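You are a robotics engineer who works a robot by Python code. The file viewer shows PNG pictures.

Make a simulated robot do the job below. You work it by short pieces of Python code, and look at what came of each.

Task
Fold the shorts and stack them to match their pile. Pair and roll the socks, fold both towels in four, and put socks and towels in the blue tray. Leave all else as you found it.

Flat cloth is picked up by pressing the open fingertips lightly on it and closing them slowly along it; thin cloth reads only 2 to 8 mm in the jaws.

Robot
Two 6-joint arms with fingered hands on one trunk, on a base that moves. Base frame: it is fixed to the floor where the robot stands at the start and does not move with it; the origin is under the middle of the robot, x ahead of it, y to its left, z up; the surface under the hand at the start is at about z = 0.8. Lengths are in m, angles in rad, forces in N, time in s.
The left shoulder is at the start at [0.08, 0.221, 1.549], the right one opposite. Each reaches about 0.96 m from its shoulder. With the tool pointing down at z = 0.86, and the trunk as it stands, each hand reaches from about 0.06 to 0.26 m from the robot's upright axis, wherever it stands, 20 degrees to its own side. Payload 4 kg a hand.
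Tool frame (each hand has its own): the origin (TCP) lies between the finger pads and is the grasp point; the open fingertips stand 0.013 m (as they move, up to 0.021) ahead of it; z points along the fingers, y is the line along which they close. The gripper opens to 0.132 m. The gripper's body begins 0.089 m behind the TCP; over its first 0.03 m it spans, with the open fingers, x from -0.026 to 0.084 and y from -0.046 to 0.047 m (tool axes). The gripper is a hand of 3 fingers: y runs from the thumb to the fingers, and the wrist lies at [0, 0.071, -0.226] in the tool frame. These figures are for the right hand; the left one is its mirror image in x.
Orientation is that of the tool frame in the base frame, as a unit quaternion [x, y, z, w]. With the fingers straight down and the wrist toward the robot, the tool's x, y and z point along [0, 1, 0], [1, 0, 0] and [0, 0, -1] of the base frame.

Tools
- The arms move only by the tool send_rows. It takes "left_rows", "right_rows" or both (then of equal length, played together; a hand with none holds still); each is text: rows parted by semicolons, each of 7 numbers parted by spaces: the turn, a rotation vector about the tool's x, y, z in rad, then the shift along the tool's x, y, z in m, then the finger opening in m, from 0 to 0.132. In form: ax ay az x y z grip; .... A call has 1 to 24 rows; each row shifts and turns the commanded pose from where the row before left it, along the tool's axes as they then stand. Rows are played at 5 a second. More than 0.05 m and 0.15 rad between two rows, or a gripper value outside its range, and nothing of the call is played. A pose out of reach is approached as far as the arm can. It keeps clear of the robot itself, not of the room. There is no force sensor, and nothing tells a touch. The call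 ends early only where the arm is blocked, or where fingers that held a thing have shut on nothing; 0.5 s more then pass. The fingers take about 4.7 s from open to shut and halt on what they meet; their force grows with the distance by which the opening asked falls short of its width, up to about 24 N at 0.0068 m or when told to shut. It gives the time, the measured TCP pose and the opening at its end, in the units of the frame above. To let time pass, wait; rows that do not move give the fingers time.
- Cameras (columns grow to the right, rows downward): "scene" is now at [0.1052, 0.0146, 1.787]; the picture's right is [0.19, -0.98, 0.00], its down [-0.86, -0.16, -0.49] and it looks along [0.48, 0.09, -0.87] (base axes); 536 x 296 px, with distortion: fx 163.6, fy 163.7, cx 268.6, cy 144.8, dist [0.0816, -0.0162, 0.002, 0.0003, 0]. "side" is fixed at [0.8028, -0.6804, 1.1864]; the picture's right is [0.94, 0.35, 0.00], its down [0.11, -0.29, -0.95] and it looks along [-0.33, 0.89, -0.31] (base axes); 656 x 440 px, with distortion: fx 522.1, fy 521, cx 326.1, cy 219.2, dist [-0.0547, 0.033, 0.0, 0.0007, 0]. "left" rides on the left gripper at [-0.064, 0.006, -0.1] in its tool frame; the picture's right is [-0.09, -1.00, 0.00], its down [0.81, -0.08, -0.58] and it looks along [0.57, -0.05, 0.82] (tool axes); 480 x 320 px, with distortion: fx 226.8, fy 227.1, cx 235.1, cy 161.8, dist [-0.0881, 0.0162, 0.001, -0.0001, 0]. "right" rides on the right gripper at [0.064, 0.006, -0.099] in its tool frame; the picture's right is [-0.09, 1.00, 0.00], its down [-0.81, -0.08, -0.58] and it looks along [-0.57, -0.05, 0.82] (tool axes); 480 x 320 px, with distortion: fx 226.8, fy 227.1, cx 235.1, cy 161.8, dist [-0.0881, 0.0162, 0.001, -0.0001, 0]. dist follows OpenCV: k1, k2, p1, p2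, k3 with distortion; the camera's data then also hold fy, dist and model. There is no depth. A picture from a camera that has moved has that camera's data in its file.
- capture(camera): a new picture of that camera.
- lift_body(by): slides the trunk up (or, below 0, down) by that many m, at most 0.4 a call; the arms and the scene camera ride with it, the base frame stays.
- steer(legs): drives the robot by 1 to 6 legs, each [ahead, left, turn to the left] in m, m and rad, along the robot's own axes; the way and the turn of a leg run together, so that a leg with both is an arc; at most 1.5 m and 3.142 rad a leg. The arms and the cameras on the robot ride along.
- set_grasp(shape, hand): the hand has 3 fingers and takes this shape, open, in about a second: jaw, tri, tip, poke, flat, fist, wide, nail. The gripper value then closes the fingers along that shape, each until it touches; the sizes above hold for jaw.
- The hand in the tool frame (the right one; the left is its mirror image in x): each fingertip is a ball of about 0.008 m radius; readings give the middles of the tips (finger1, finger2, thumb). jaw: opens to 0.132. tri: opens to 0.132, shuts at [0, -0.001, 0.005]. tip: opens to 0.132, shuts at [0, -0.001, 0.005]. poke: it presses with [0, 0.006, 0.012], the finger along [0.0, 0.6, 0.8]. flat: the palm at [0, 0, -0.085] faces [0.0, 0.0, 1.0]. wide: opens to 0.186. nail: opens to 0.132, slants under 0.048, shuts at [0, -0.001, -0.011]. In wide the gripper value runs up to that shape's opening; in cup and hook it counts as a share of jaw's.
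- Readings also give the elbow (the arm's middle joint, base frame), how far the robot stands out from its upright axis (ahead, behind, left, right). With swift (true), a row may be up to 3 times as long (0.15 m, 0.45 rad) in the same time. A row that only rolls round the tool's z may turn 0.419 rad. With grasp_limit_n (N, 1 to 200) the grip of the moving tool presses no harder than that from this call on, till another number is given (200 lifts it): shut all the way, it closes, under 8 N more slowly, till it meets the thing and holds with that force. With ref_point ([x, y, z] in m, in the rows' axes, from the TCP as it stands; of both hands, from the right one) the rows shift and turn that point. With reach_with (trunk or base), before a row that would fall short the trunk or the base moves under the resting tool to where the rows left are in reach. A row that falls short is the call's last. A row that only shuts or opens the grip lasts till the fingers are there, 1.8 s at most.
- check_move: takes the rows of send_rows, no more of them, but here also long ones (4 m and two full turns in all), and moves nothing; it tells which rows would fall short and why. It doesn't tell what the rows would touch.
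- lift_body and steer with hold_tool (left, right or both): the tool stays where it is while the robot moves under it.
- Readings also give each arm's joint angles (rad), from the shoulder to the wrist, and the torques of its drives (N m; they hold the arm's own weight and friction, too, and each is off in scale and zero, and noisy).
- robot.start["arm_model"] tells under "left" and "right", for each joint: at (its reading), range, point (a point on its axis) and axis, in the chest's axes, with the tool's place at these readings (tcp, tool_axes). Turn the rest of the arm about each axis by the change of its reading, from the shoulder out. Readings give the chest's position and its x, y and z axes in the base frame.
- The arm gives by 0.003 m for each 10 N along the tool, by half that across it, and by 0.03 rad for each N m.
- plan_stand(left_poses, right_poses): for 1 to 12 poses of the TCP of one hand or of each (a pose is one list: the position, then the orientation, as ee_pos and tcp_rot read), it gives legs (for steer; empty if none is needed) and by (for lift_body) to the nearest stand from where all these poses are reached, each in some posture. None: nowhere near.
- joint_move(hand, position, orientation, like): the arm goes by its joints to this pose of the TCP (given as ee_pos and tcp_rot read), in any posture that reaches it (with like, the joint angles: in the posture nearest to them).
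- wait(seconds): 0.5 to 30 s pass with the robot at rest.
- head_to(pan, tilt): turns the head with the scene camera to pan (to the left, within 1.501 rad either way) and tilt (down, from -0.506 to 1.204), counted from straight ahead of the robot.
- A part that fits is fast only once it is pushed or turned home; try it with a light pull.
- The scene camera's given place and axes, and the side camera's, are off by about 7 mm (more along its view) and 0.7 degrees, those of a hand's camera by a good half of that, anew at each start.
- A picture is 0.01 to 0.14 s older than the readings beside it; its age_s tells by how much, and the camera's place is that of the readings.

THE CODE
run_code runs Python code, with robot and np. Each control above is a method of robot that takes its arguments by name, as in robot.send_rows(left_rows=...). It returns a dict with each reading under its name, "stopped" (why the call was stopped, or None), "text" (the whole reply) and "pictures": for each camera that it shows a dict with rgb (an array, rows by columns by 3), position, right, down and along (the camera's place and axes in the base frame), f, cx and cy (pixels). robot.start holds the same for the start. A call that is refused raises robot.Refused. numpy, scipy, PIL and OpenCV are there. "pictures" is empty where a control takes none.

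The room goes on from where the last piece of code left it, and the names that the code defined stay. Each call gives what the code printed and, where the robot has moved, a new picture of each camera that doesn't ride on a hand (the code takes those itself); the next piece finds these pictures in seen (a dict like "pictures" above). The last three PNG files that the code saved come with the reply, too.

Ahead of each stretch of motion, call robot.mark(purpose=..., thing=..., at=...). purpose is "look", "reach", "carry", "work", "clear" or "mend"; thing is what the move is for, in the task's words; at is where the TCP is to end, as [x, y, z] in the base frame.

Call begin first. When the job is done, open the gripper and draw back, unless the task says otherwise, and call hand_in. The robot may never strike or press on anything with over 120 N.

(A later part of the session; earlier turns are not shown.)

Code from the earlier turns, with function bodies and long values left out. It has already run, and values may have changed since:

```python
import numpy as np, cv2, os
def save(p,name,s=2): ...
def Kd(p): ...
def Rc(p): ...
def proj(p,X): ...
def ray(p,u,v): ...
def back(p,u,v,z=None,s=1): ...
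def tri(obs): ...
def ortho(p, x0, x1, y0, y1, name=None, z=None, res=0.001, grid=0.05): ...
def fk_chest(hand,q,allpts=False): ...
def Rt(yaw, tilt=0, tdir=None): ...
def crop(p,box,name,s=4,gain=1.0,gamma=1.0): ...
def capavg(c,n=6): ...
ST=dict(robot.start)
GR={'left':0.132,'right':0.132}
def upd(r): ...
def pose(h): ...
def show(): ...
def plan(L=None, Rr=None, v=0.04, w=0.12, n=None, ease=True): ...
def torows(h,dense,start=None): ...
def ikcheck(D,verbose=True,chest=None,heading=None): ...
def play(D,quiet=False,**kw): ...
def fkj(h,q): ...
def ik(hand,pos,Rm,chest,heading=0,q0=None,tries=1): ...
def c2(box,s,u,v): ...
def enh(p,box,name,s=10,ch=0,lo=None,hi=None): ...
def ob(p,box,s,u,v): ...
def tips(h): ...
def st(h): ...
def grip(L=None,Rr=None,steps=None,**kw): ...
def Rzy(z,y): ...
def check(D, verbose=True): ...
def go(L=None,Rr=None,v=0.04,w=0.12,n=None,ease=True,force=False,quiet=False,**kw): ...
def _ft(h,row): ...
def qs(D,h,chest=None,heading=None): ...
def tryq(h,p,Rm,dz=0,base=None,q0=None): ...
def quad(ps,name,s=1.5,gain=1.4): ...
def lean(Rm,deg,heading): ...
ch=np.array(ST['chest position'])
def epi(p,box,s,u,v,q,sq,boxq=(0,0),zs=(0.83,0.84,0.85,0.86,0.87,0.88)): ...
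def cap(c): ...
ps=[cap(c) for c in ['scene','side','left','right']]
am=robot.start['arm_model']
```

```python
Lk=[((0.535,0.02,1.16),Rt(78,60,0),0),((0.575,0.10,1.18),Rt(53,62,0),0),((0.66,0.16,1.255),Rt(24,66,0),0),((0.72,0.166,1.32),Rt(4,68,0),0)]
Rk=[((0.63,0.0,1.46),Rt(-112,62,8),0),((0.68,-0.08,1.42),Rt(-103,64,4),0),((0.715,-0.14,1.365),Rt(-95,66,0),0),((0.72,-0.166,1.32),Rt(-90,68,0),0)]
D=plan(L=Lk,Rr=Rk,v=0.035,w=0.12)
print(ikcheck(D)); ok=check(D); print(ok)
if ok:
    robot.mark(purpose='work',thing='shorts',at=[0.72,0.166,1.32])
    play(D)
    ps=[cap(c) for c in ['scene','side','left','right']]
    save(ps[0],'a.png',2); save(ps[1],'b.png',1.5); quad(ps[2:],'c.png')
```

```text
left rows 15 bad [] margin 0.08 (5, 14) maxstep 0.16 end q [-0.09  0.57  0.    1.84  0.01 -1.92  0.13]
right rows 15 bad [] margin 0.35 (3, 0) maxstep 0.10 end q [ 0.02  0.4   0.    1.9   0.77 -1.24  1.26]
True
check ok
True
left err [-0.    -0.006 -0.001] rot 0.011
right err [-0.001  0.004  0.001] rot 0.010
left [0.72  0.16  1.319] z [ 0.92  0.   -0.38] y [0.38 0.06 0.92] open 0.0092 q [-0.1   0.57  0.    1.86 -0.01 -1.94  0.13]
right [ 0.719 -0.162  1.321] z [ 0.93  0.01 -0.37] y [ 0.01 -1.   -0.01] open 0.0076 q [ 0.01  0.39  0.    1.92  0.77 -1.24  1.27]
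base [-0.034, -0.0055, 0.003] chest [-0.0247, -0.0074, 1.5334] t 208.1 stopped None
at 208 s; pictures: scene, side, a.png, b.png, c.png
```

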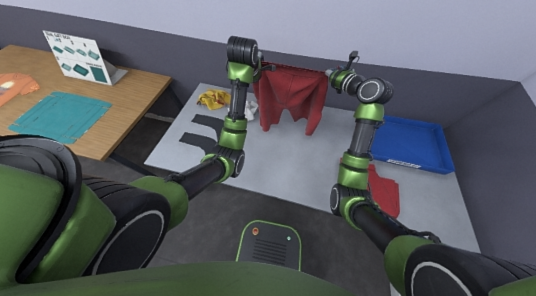

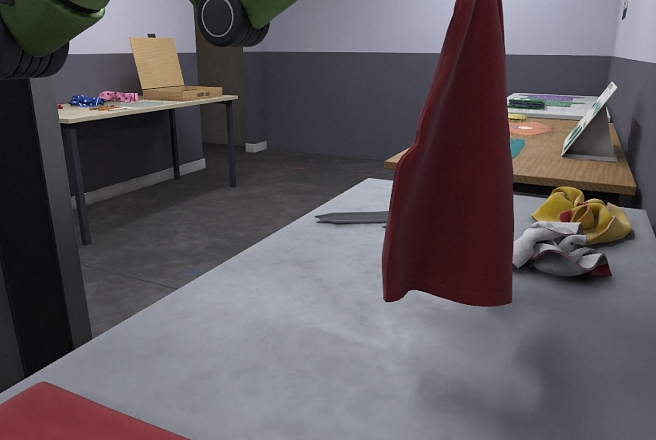

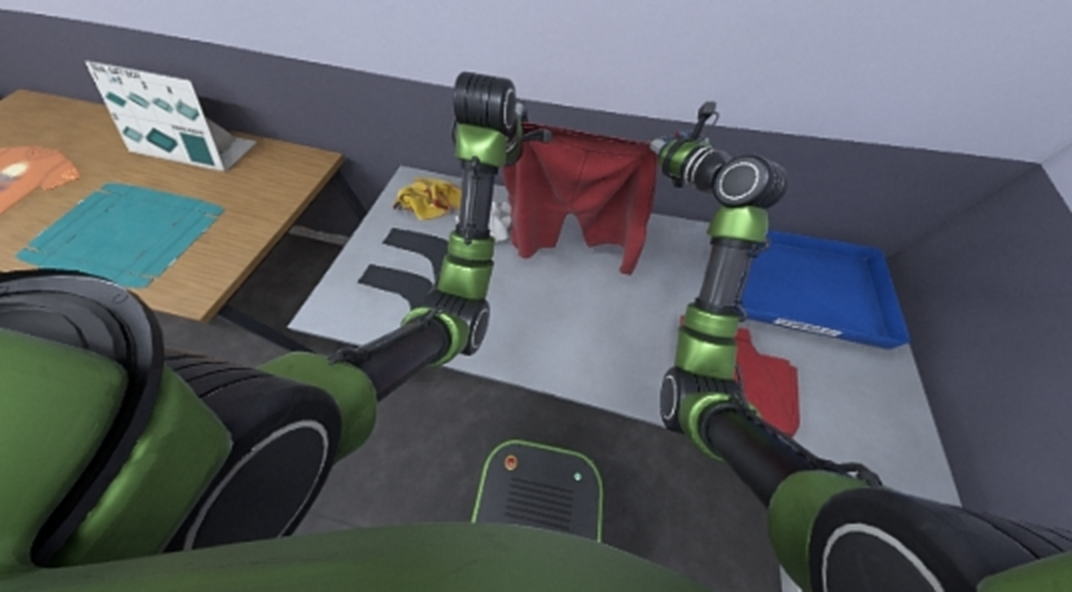

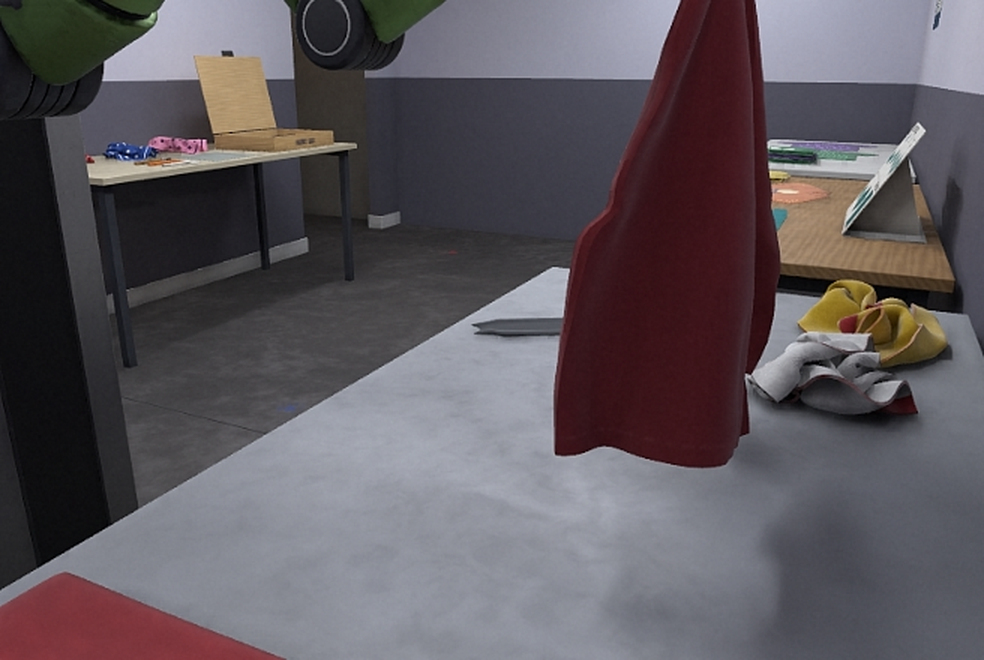

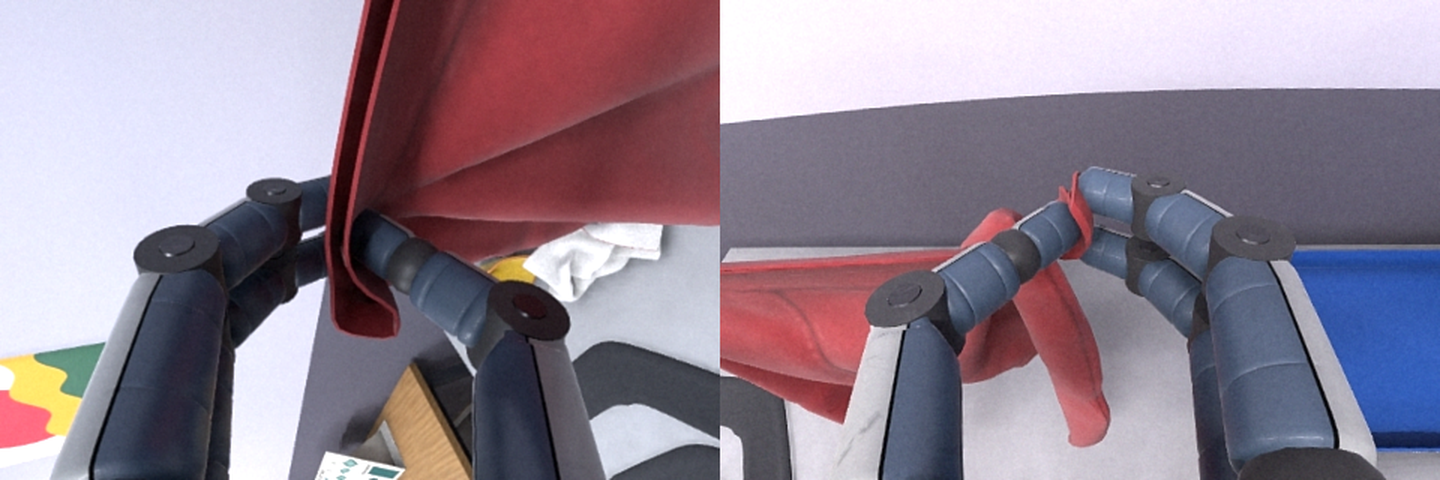

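```python
S1=capavg('scene',6); Sd=cap('side'); R1=cap('right')
crop(S1,(235,50,345,150),'a.png',s=9,gain=1.6)
crop(Sd,(340,0,560,330),'b.png',s=3,gain=1.8)
crop(R1,(0,120,320,320),'c.png',s=4)
```

```text
at 211 s; pictures: a.png, b.png, c.png
```

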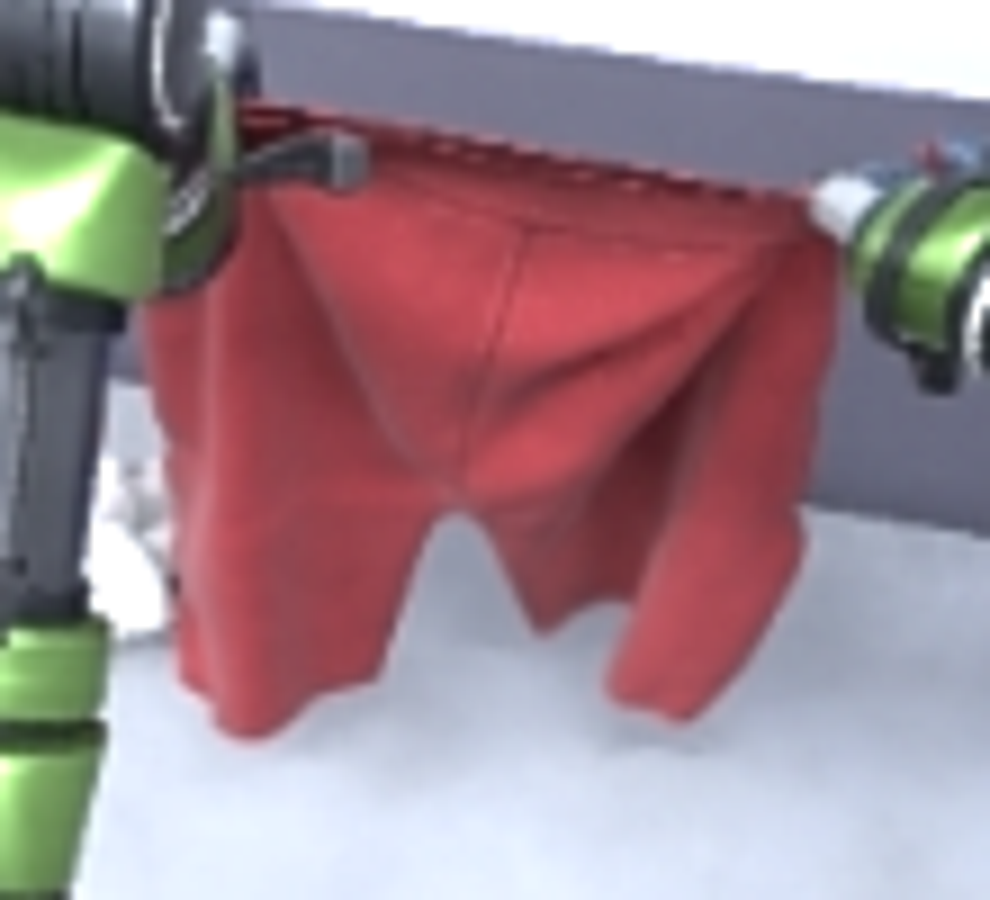

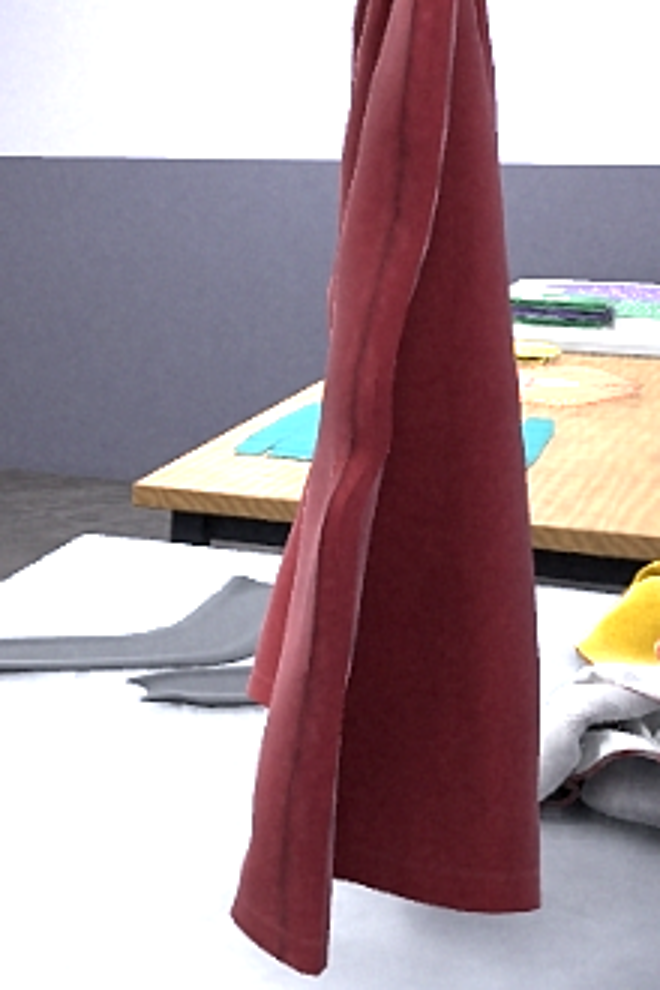

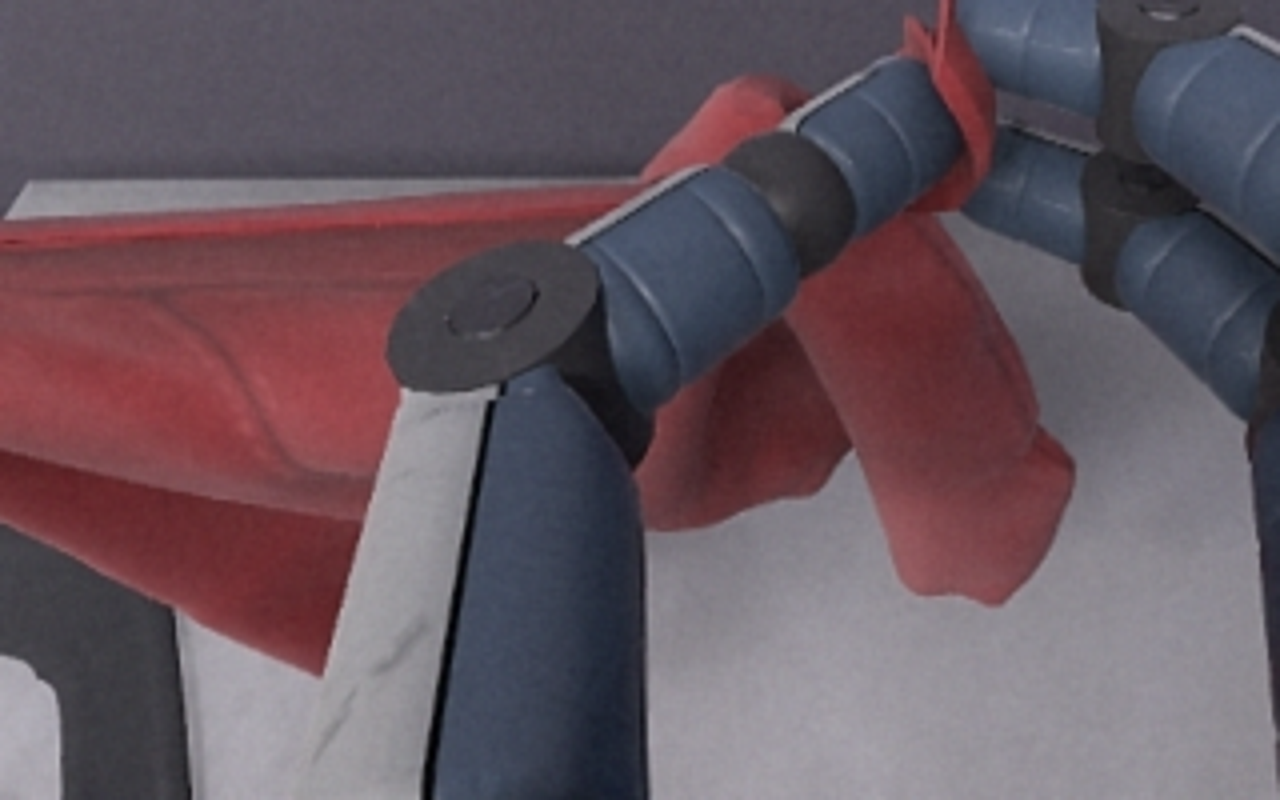

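```python
def chest_of(bx,by,hd,cz):
    return np.array([bx+0.009*np.cos(hd),by+0.009*np.sin(hd),cz])
r=ik('left',np.array([0.255,0.157,0.822]),Rt(0,35,0),chest_of(-0.034,0,0,1.533),0,np.array(ST['left_joint angles']))
print(r)
```

```text
(array([-0.445, -0.552,  0.   ,  1.791,  0.041, -1.32 ,  0.433]), 5.4395834887910345e-06)
at 211 s; pictures: none, as the robot has not moved
```

```python
from scipy.spatial.transform import Rotation as Ro
def fkp(h,q,chest,hd=0):
    m=am[h]; P=np.array(m['point']+[m['tcp']],float); A=np.array(m['axis'],float); T=np.array(m['tool_axes']).T
    for i in range(7):
        if i==2: continue
        Rm=Ro.from_rotvec(A[i]*(q[i]-m['at'][i])).as_matrix()
        P[i+1:]=(P[i+1:]-P[i])@Rm.T+P[i]; A[i+1:]=A[i+1:]@Rm.T; T=Rm@T
    H=Ro.from_euler('z',hd).as_matrix()
    return P@H.T+chest, H@T
def caps(h,q,chest,hd=0):
    P,T=fkp(h,q,chest,hd); s=1 if h=='right' else -1
    t=P[7]; cam=t+T@np.array([s*0.064,0.006,-0.1])
    return [(P[1],P[3],0.06),(P[3],P[4],0.06),(P[4],P[5],0.045),(P[5],P[6],0.055),(P[6],t-T[:,2]*0.1,0.045),(t-T[:,2]*0.1,t-T[:,2]*0.01,0.03),(cam,cam+T@np.array([s*0.015,0,-0.02]),0.022)]
def segd(a,b,c,d):
    t=np.linspace(0,1,9)[:,None]; X=a+(b-a)*t; u=d-c
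    s=np.clip(((X-c)@u)/(u@u+1e-12),0,1)[:,None]
    return np.linalg.norm(X-(c+u*s),axis=1).min()
def armgap(qL,qR,chest,hd=0):
    return min(segd(a,b,c,d)-r-s for a,b,r in caps('left',qL,chest,hd) for c,d,s in caps('right',qR,chest,hd))
def margin(h,q):
    rg=np.array(am[h]['range']); m=np.minimum(q-rg[:,0],rg[:,1]-q); m[2]=9; return m.min(),int(m.argmin())+1
qL=np.array(ST['left_joint angles']); qR=np.array(ST['right_joint angles'])
print(fkp('left',qL,np.array(ST['chest position']))[0][[3,7]],ST['left_elbow'])
def seq(path,q0L,q0R,verbose=True):
    qL,qR=q0L,q0R
    for (b,cz,pL,RL,pR,RR) in path:
        c=chest_of(b[0],b[1],np.radians(b[2]),cz); hd=np.radians(b[2])
        qL,eL=ik('left',np.array(pL),RL,c,hd,qL); qR,eR=ik('right',np.array(pR),RR,c,hd,qR)
        H=Ro.from_euler('z',-hd).as_matrix()
        elL=H@(fkp('left',qL,c,hd)[0][3]-c); elR=H@(fkp('right',qR,c,hd)[0][3]-c)
        print('L',np.round(np.delete(qL,2),2),'e%.3f'%eL,'el',np.round(elL[:2],2),'| R',np.round(np.delete(qR,2),2),'e%.3f'%eR,'el',np.round(elR[:2],2),'gap %.3f'%armgap(qL,qR,c,hd))
    return qL,qR
for hd,bx,b0,b1,cz in [(0,0.0,0.2,-0.25,1.40),(15,0.02,0.08,-0.36,1.42),(25,0.04,0.0,-0.42,1.42)]:
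    print(hd)
    path=[]
    for a in [0,30,60,90,120,150,180]:
        s=(1-np.cos(np.radians(a)))/2; by=b0+(b1-b0)*s
        path.append(((bx,by,hd),cz,(0.255,0.157*np.cos(np.radians(a)),0.822+0.11*np.sin(np.radians(a))),Rt(-a*0.8,30,0),(0.64,0.265*np.cos(np.radians(a)),0.82+0.19*np.sin(np.radians(a))),Rt(-95,18,0)))
    seq(path,np.array([-0.445,-0.552,0,1.791,0.041,-1.32,0.433]),np.array([-0.3,0.3,0,1,0.3,-1,1.5]))
```

```text
[[0.284 0.189 1.239]
 [0.716 0.159 1.325]] [0.283, 0.19, 1.238]
0
L [-1.15 -0.25  2.    0.17 -1.82  1.18] e0.000 el [0.05 0.27] | R [-0.42  0.41  1.15  0.58 -1.01  1.79] e0.000 el [ 0.24 -0.15] gap 0.001
L [-1.19 -0.18  2.11  0.03 -2.01  0.86] e0.059 el [0.06 0.25] | R [-0.41  0.41  1.43  0.52 -1.25  1.94] e0.000 el [ 0.24 -0.15] gap -0.014
L [-1.27 -0.17  2.29 -0.28 -2.01  0.36] e0.158 el [0.07 0.24] | R [-0.39  0.44  1.59  0.51 -1.43  2.02] e0.000 el [ 0.26 -0.15] gap -0.014
L [-1.4  -0.23  2.35 -0.72 -2.01 -0.24] e0.180 el [0.07 0.27] | R [-0.35  0.45  1.65  0.53 -1.51  2.03] e0.000 el [ 0.26 -0.15] gap -0.003
L [-1.41 -0.36  2.29 -0.93 -2.01 -0.64] e0.112 el [0.06 0.32] | R [-0.31  0.41  1.64  0.55 -1.48  1.97] e0.000 el [ 0.25 -0.16] gap 0.078
L [-1.44 -0.5   2.19 -1.02 -2.01 -0.85] e0.031 el [0.06 0.36] | R [-0.29  0.35  1.53  0.58 -1.35  1.85] e0.000 el [ 0.23 -0.18] gap 0.121
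L [-1.52 -0.56  2.03 -1.09 -1.87 -0.98] e0.000 el [0.07 0.39] | R [-0.28  0.32  1.28  0.64 -1.13  1.68] e0.000 el [ 0.23 -0.18] gap 0.164
15
L [-1.04 -0.43  2.08  0.13 -1.77  0.8 ] e0.000 el [0.01 0.32] | R [-0.39  0.36  1.17  0.45 -0.87  2.02] e0.000 el [ 0.23 -0.16] gap 0.074
L [-1.12 -0.39  2.2  -0.08 -2.01  0.48] e0.026 el [0.03 0.32] | R [-0.38  0.35  1.46  0.39 -1.13  2.14] e0.000 el [ 0.23 -0.16] gap 0.064
L [-1.19 -0.4   2.33 -0.4  -2.01  0.01] e0.080 el [0.03 0.32] | R [-0.35  0.37  1.65  0.38 -1.33  2.2 ] e0.000 el [ 0.24 -0.16] gap 0.077
L [-1.22 -0.48  2.37 -0.71 -2.01 -0.46] e0.058 el [0.03 0.35] | R [-0.31  0.36  1.73  0.4  -1.42  2.2 ] e0.000 el [ 0.24 -0.17] gap 0.107
L [-1.23 -0.61  2.34 -0.9  -1.96 -0.77] e0.000 el [0.02 0.39] | R [-0.27  0.31  1.74  0.42 -1.38  2.14] e0.000 el [ 0.22 -0.18] gap 0.150
L [-1.25 -0.72  2.23 -1.03 -1.64 -0.94] e0.000 el [0.01 0.43] | R [-0.24  0.23  1.63  0.46 -1.23  2.03] e0.000 el [ 0.2  -0.19] gap 0.194
L [-1.26 -0.76  2.04 -1.2  -1.32 -1.04] e0.000 el [0.   0.44] | R [-0.23  0.21  1.38  0.53 -1.    1.88] e0.000 el [ 0.19 -0.2 ] gap 0.233
25
L [-0.85 -0.5   2.12  0.07 -1.78  0.42] e0.000 el [-0.02  0.33] | R [-0.36  0.35  1.19  0.34 -0.82  2.2 ] e0.000 el [ 0.23 -0.16] gap 0.116
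L [-0.96 -0.49  2.26 -0.18 -2.01  0.11] e0.003 el [-0.01  0.34] | R [-0.35  0.33  1.49  0.28 -1.09  2.29] e0.000 el [ 0.23 -0.17] gap 0.109
L [-1.02 -0.5   2.37 -0.48 -2.01 -0.32] e0.023 el [-0.    0.35] | R [-0.32  0.34  1.68  0.28 -1.3   2.32] e0.000 el [ 0.23 -0.17] gap 0.124
L [-1.03 -0.58  2.41 -0.73 -1.94 -0.72] e0.000 el [-0.01  0.37] | R [-0.27  0.32  1.79  0.31 -1.4   2.31] e0.000 el [ 0.23 -0.18] gap 0.153
L [-0.99 -0.7   2.38 -0.88 -1.6  -1.  ] e0.000 el [-0.04  0.4 ] | R [-0.23  0.25  1.81  0.34 -1.36  2.26] e0.000 el [ 0.2  -0.19] gap 0.193
L [-0.87 -0.79  2.25 -1.04 -1.14 -1.18] e0.000 el [-0.08  0.4 ] | R [-0.19  0.17  1.71  0.38 -1.2   2.16] e0.000 el [ 0.17 -0.2 ] gap 0.234
L [-0.64 -0.8   2.05 -1.29 -0.59 -1.29] e0.000 el [-0.12  0.36] | R [-0.18  0.14  1.47  0.45 -0.96  2.02] e0.000 el [ 0.16 -0.21] gap 0.262
at 211 s; pictures: none, as the robot has not moved
```

```python
ks=[(0.775,1.28,-0.012,67,0.0),(0.755,1.225,-0.012,64,0.005),(0.64,1.115,-0.008,56,0.01),(0.46,0.945,-0.003,45,0.015),(0.335,0.855,0.0,38,0.018),(0.264,0.822,0.0,35,0.019)]
Lk=[((x+sk,yc+0.157,z),Rt(3,t,0),0) for x,z,yc,t,sk in ks]
Rk=[((x-sk,yc-0.158,z),Rt(-90,t,0),0) for x,z,yc,t,sk in ks]
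D=plan(L=Lk,Rr=Rk,v=0.036,w=0.12)
print(ikcheck(D)); ok=check(D); print(ok)
if ok:
    robot.mark(purpose='work',thing='shorts',at=[0.283,0.157,0.822])
    play(D)
    S1=capavg('scene',4); ps=[cap(c) for c in ['left','right']]
    ortho(S1,0.15,0.95,-0.45,0.45,'a.png'); quad(ps,'c.png')
```

```text
left rows 23 bad [] margin 0.13 (5, 0) maxstep 0.14 end q [-0.32 -0.5   0.    1.76  0.06 -1.34  0.34]
right rows 23 bad [] margin 0.47 (1, 22) maxstep 0.14 end q [ 0.   -0.68  0.    1.7   1.13 -0.79  0.59]
True
check ok
True
left err [ 0.005  0.003 -0.002] rot 0.006
right err [ 0.001 -0.003  0.001] rot 0.010
left [0.288 0.16  0.82 ] z [ 0.58 -0.   -0.82] y [0.81 0.05 0.58] open 0.0092 q [-0.3  -0.49  0.    1.75  0.06 -1.33  0.32]
right [ 0.246 -0.161  0.823] z [ 0.58 -0.01 -0.82] y [-0.01 -1.    0.  ] open 0.0072 q [ 0.03 -0.68  0.    1.7   1.12 -0.8   0.59]
base [-0.034, -0.0055, 0.003] chest [-0.0298, -0.007, 1.5334] t 218.8 stopped None
at 219 s; pictures: scene, side, a.png, c.png
```

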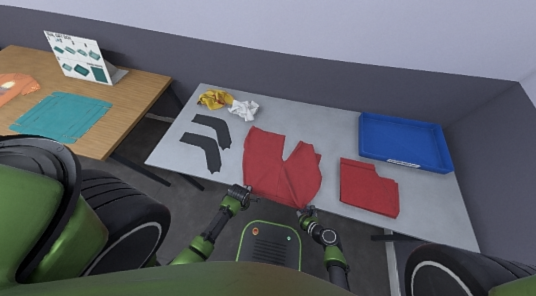

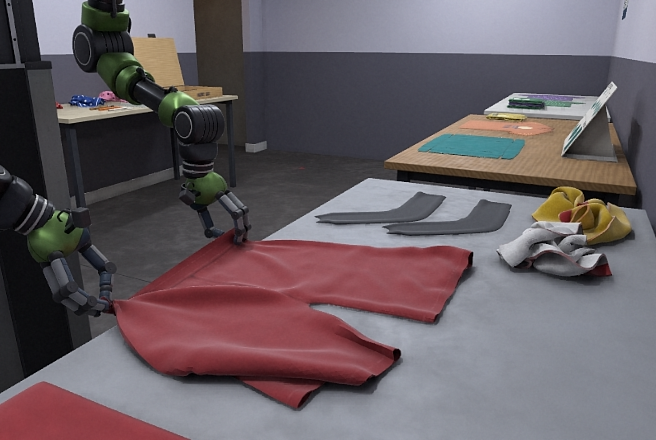

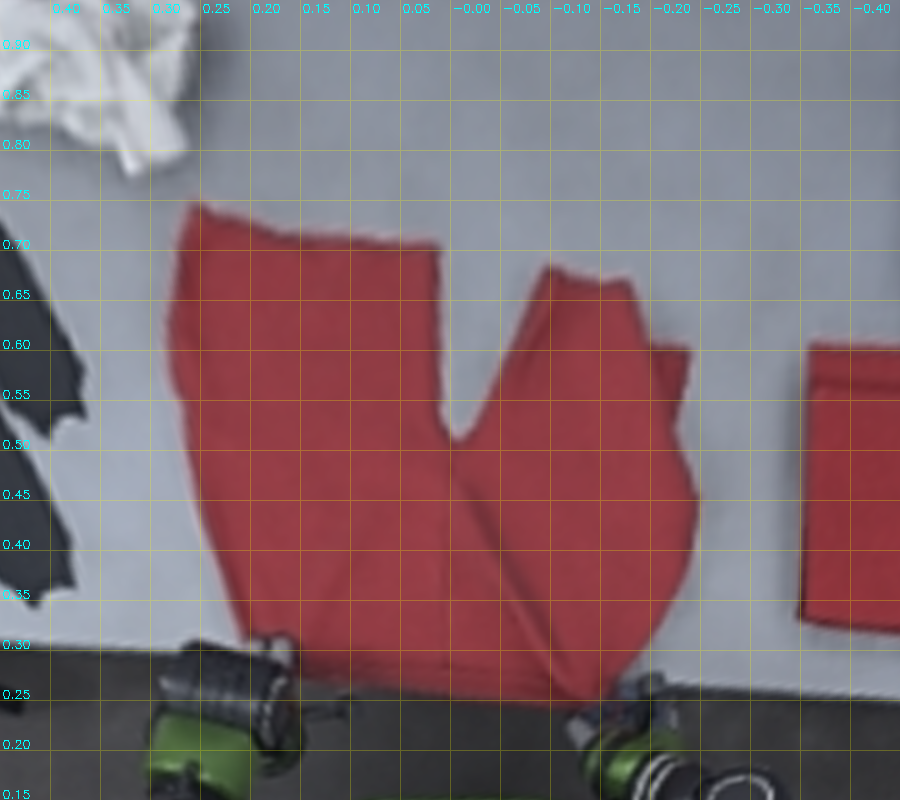

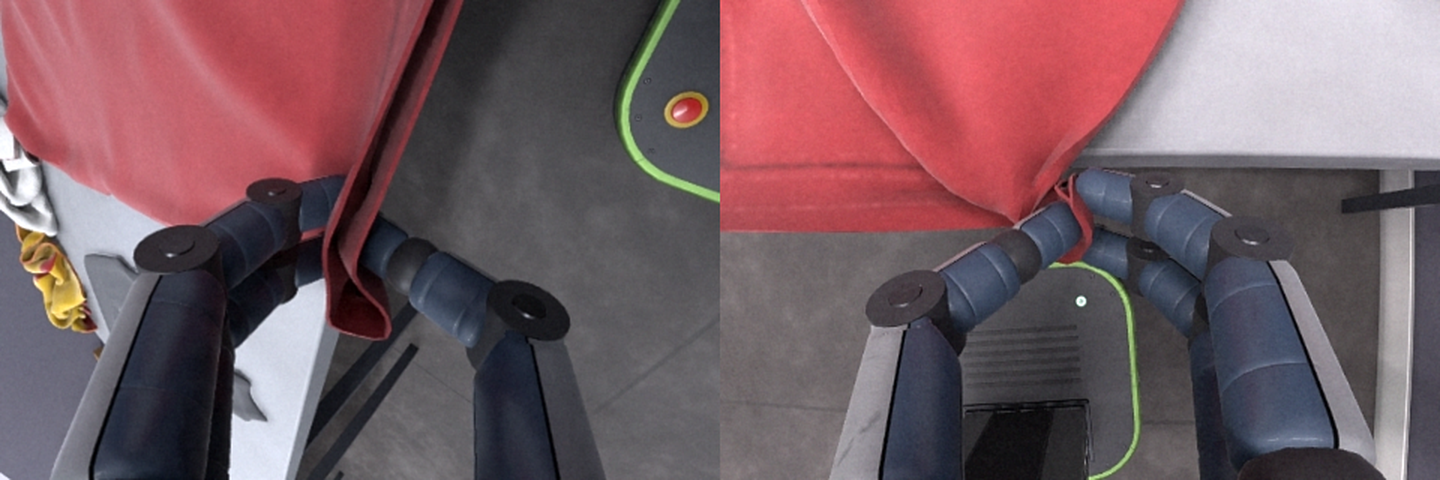

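```python
show()
Sd=capavg('side',4); R1=capavg('right',3); S1=capavg('scene',6)
crop(Sd,(60,220,490,420),'a.png',s=3,gain=1.5)
crop(R1,(60,0,340,200),'b.png',s=4)
ortho(Sd,0.2,0.8,-0.36,0.34,'c.png',z=0.806,res=0.0007)
```

```text
left [0.288 0.16  0.82 ] z [ 0.58 -0.   -0.82] y [0.81 0.05 0.58] open 0.0092 q [-0.3  -0.49  0.    1.75  0.06 -1.33  0.32]
right [ 0.246 -0.161  0.823] z [ 0.58 -0.01 -0.82] y [-0.01 -1.    0.  ] open 0.0072 q [ 0.03 -0.68  0.    1.7   1.12 -0.8   0.59]
base [-0.034, -0.0055, 0.003] chest [-0.0298, -0.007, 1.5334] t 218.8 stopped None
at 219 s; pictures: a.png, b.png, c.png
```

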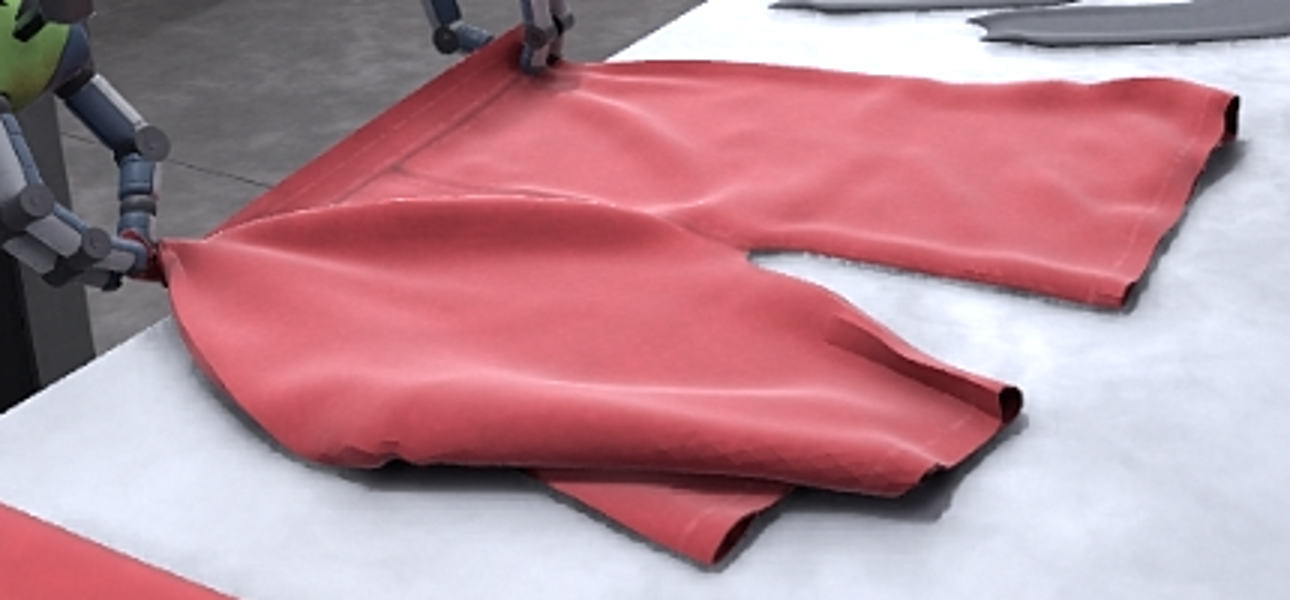

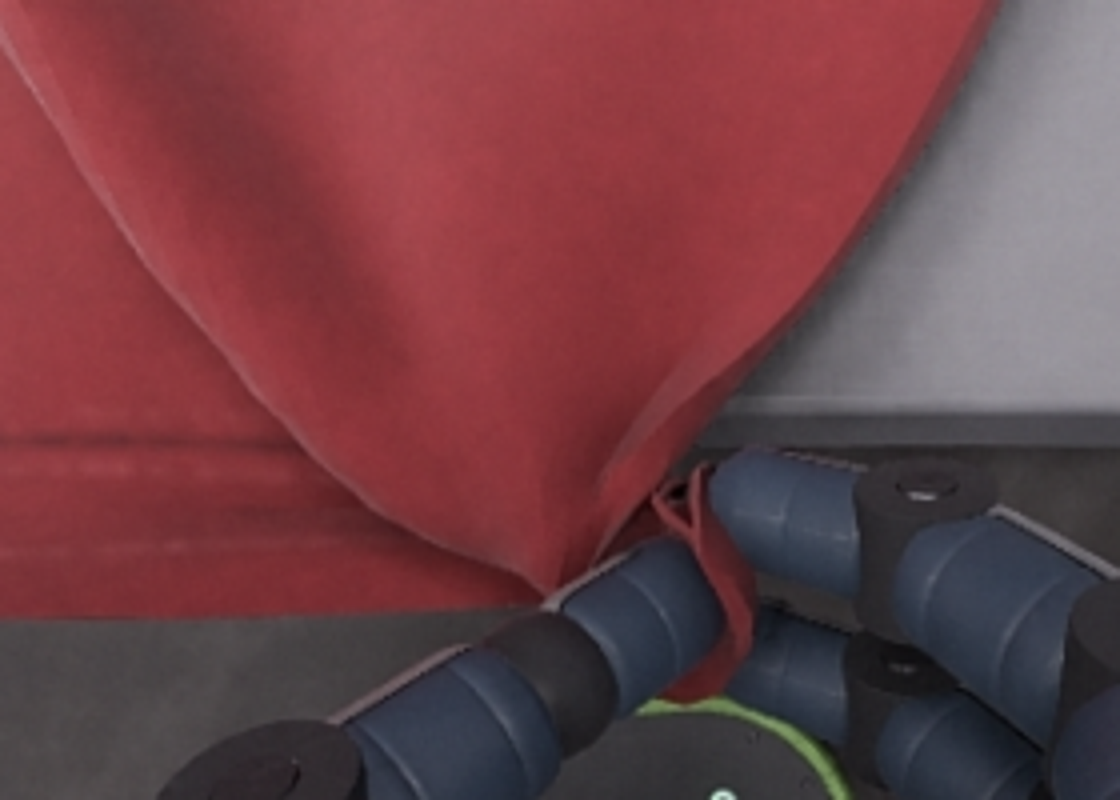

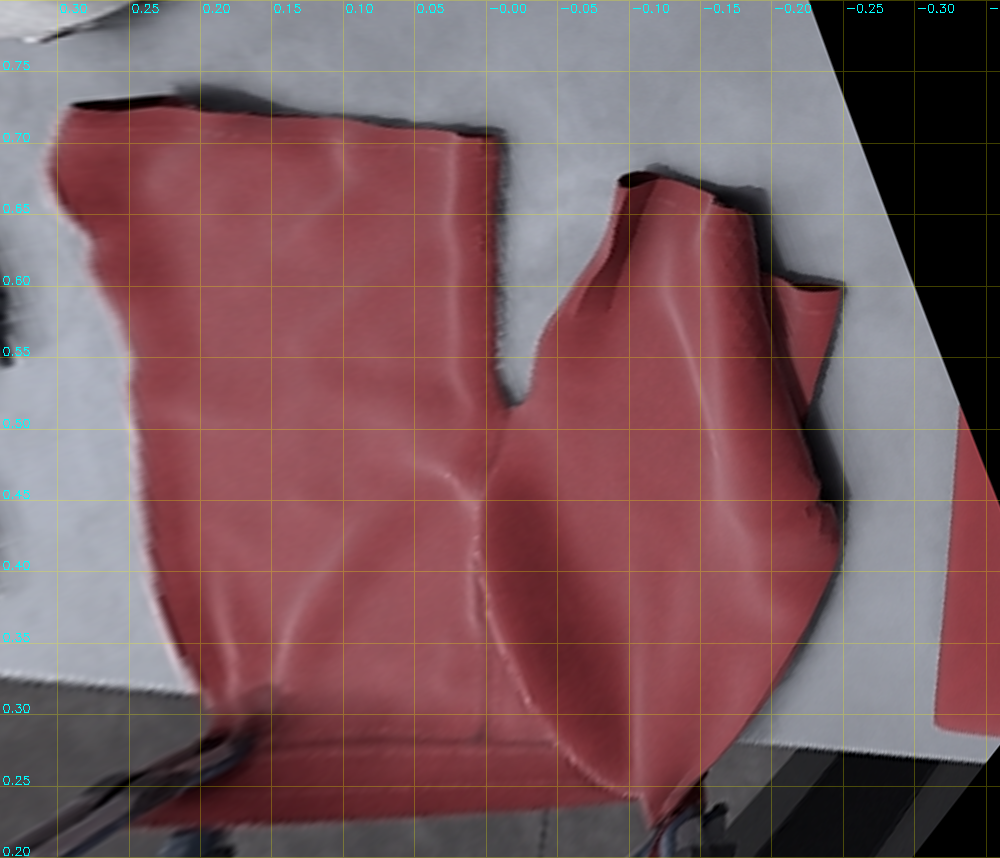

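```python
robot.mark(purpose='reach',thing='shorts',at=[0.583,-0.235,0.86])
grip(Rr=[0.035])
D=plan(Rr=[((0.235,-0.175,0.88),Rt(-90,33,0),0.04),((0.38,-0.22,0.96),Rt(-88,22,0),0.035),((0.555,-0.237,0.985),Rt(-85,12,0),0.032)],v=0.045)
print(ikcheck(D)); ok=check(D)
if ok:
    play(D,quiet=True)
    upd(robot.lift_body(by=-0.11,hold_tool='left')); show()
    S1=capavg('scene',4); R1=cap('right'); Sd=cap('side')
    ortho(S1,0.15,0.85,-0.45,0.35,'a.png',z=0.806); ortho(R1,0.48,0.75,-0.36,-0.1,'b.png',z=0.806,res=0.0004,grid=0.02); crop(Sd,(60,180,490,420),'c.png',s=3,gain=1.5)
```

```text
right rows 12 bad [] margin 0.29 (5, 10) maxstep 0.18 end q [ 0.17  0.26  0.    1.5   0.71 -1.72  1.36]
True
right hand would fall short: row 2, 3, 4, 5 (row 2: the arm would meet the robot's body; short by 0.004 m and 0.0 rad; another posture of the arm reaches the last pose; with reach_with the robot looks for a place from which the rows are in reach)
at 221 s; pictures: scene, side
```

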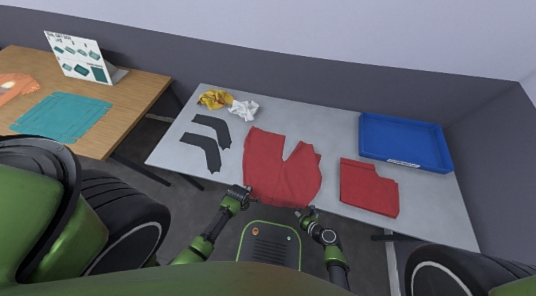

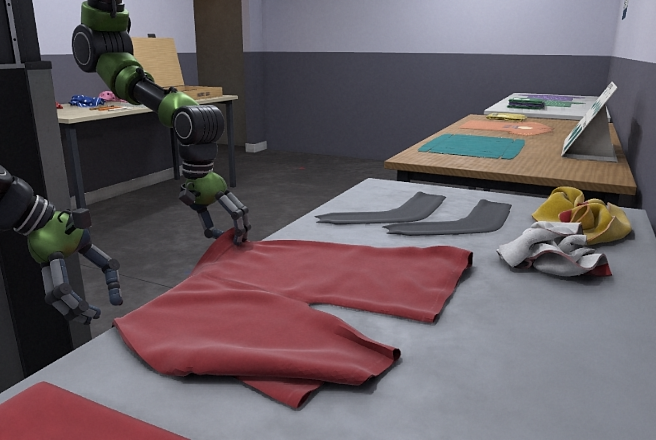

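```python
D=plan(Rr=[((0.255,-0.158,0.885),Rt(-88,33,0),0.038),((0.39,-0.185,0.96),Rt(-87,22,0),0.035),((0.555,-0.237,0.985),Rt(-85,12,0),0.032)],v=0.045)
print(ikcheck(D)); ok=check(D)
if ok:
    play(D,quiet=True)
    upd(robot.lift_body(by=-0.11,hold_tool='left')); show()
    S1=capavg('scene',4); R1=cap('right'); Sd=cap('side')
    ortho(S1,0.15,0.85,-0.45,0.35,'a.png',z=0.806); ortho(R1,0.48,0.75,-0.36,-0.1,'b.png',z=0.806,res=0.0004,grid=0.02); crop(Sd,(60,180,490,420),'c.png',s=3,gain=1.5)
```

```text
right rows 11 bad [] margin 0.29 (5, 10) maxstep 0.16 end q [ 0.17  0.26  0.    1.5   0.71 -1.72  1.36]
True
check ok
left [0.288 0.16  0.82 ] z [ 0.58 -0.   -0.82] y [0.81 0.06 0.58] open 0.0092 q [-0.3  -0.57  0.    2.13  0.06 -1.62  0.34]
right [ 0.555 -0.238  0.876] z [ 0.21 -0.   -0.98] y [ 0.08 -1.    0.02] open 0.0328 q [ 0.17  0.24  0.    1.53  0.72 -1.72  1.37]
base [-0.034, -0.0055, 0.003] chest [-0.028, -0.0072, 1.4239] t 228.5 stopped None
at 228 s; pictures: scene, side, a.png, b.png, c.png
```

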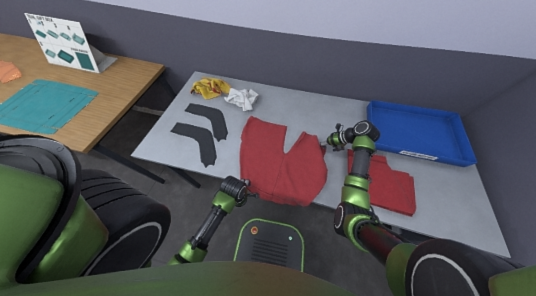

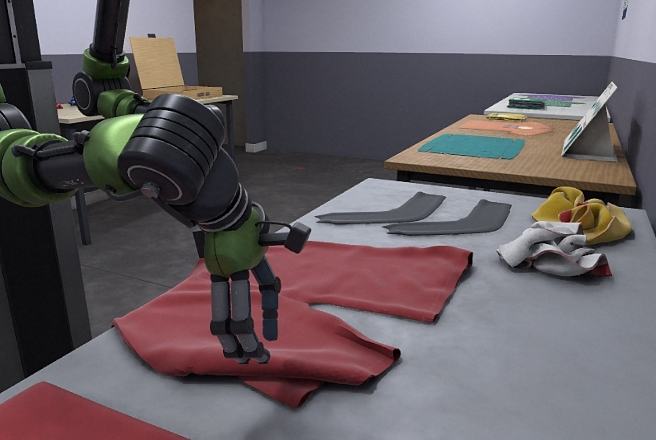

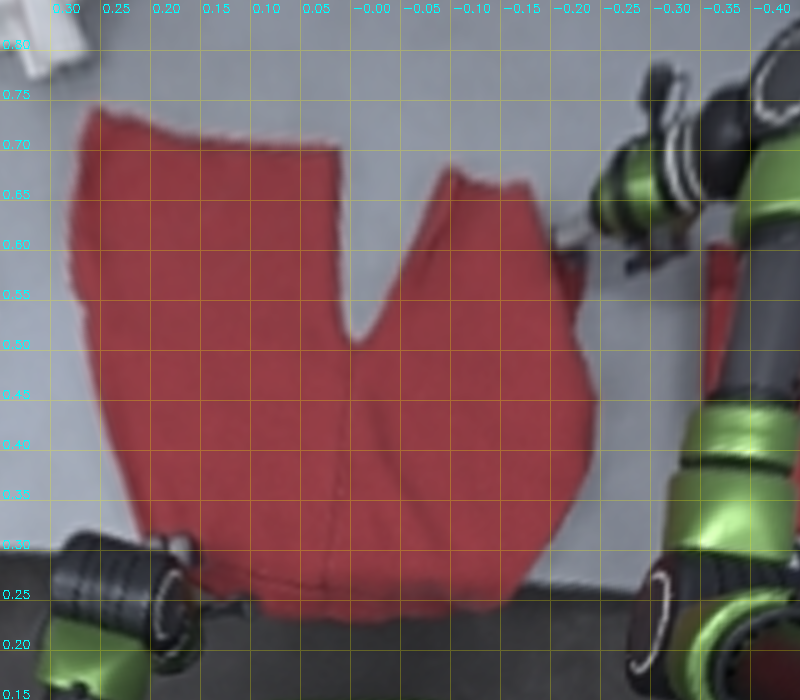

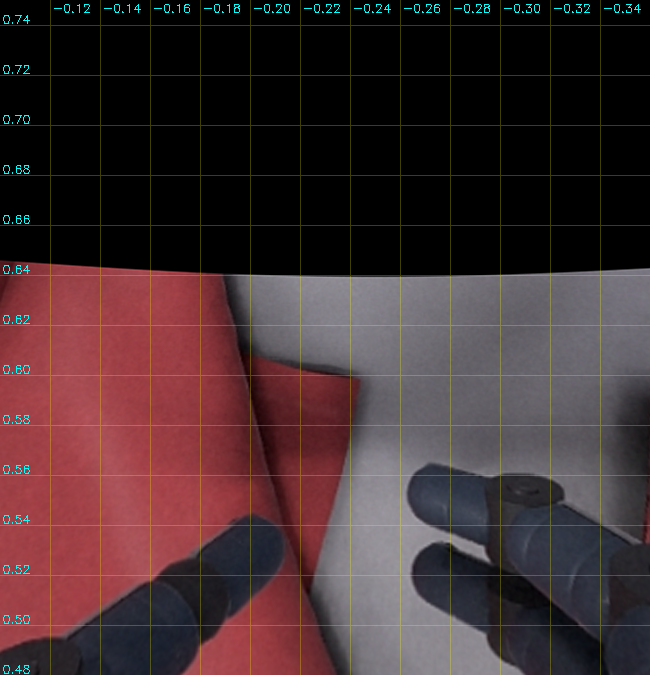

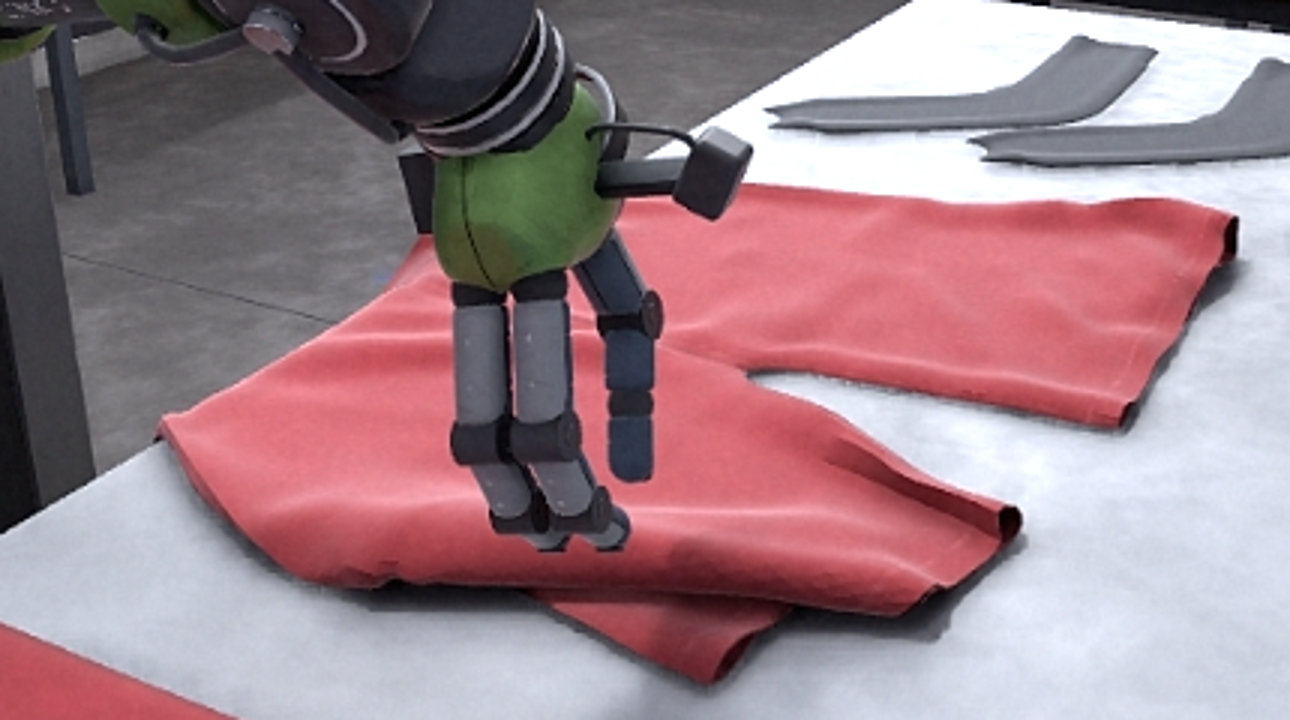

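```python
robot.mark(purpose='reach',thing='shorts',at=[0.578,-0.237,0.814])
go(Rr=[((0.574,-0.243,0.84),Rt(-92,10,0),0.029),((0.578,-0.237,0.8135),Rt(-95,8,0),0.029)],v=0.02,quiet=True)
grip(Rr=[0.016,0])
show(); print(tips('right'))
R1=cap('right'); Sd=cap('side'); save(R1,'a.png',2); crop(Sd,(160,280,420,430),'c.png',s=4,gain=1.5)
```

```text
check ok
left [0.288 0.16  0.82 ] z [ 0.58 -0.   -0.82] y [0.81 0.06 0.58] open 0.0092 q [-0.3  -0.57  0.    2.13  0.06 -1.62  0.34]
right [ 0.579 -0.236  0.814] z [ 0.14  0.   -0.99] y [-0.09 -1.   -0.01] open 0.0092 q [ 0.16  0.32  0.    1.24  0.72 -1.5   1.42]
base [-0.034, -0.0054, 0.003] chest [-0.0282, -0.007, 1.424] t 231.8 stopped None
[[ 0.59  -0.24   0.815]
 [ 0.567 -0.245  0.809]
 [ 0.58  -0.234  0.816]]
at 232 s; pictures: scene, side, a.png, c.png
```

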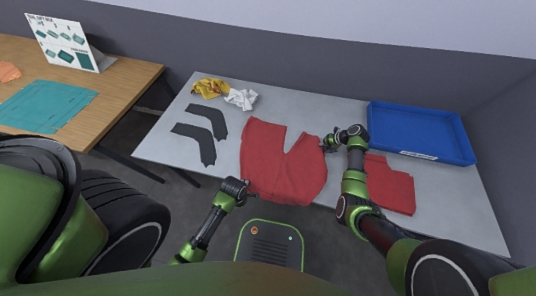

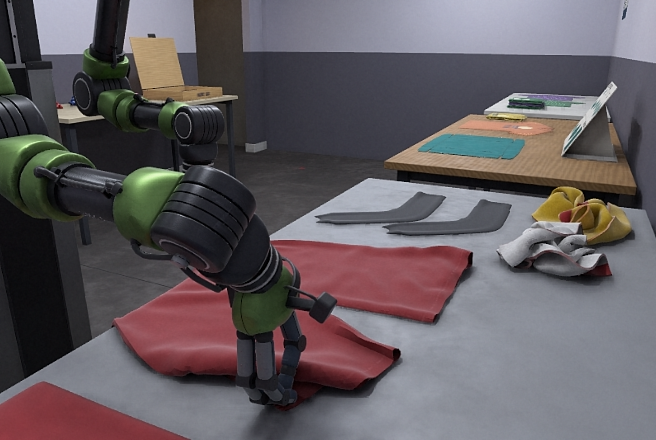

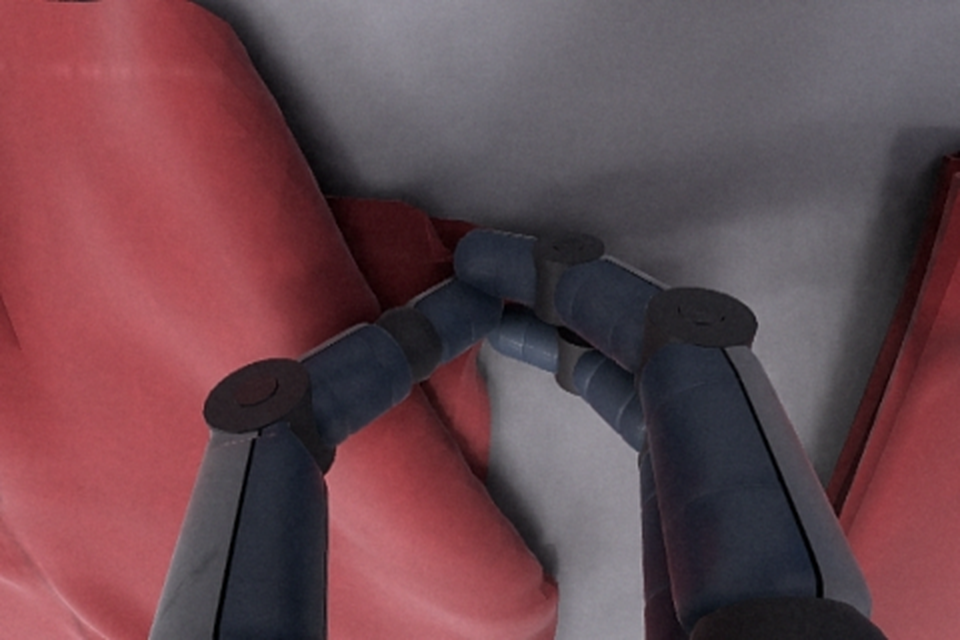

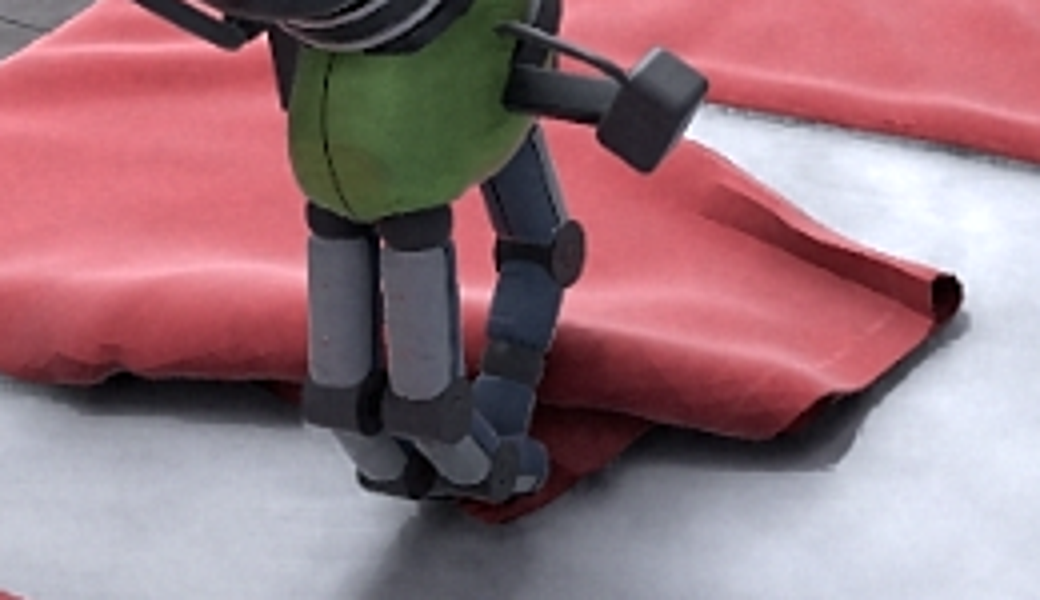

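```python
robot.mark(purpose='work',thing='shorts',at=[0.66,-0.305,0.82])
go(Rr=[((0.595,-0.255,0.826),Rt(-95,8,0),0)],v=0.02,quiet=True)
show(); print(tips('right'))
R1=cap('right'); Sd=cap('side'); save(R1,'a.png',2); crop(Sd,(160,280,420,430),'c.png',s=4,gain=1.5)
```

```text
check ok
left [0.288 0.16  0.82 ] z [ 0.58 -0.   -0.82] y [0.81 0.06 0.58] open 0.0092 q [-0.3  -0.57  0.    2.13  0.06 -1.62  0.34]
right [ 0.595 -0.255  0.825] z [ 0.14  0.   -0.99] y [-0.09 -1.   -0.01] open 0.0032 q [ 0.19  0.38  0.    1.18  0.72 -1.52  1.4 ]
base [-0.034, -0.0055, 0.003] chest [-0.0279, -0.0072, 1.424] t 233.0 stopped None
[[ 0.606 -0.261  0.822]
 [ 0.583 -0.262  0.821]
 [ 0.594 -0.252  0.824]]
at 233 s; pictures: scene, side, a.png, c.png
```

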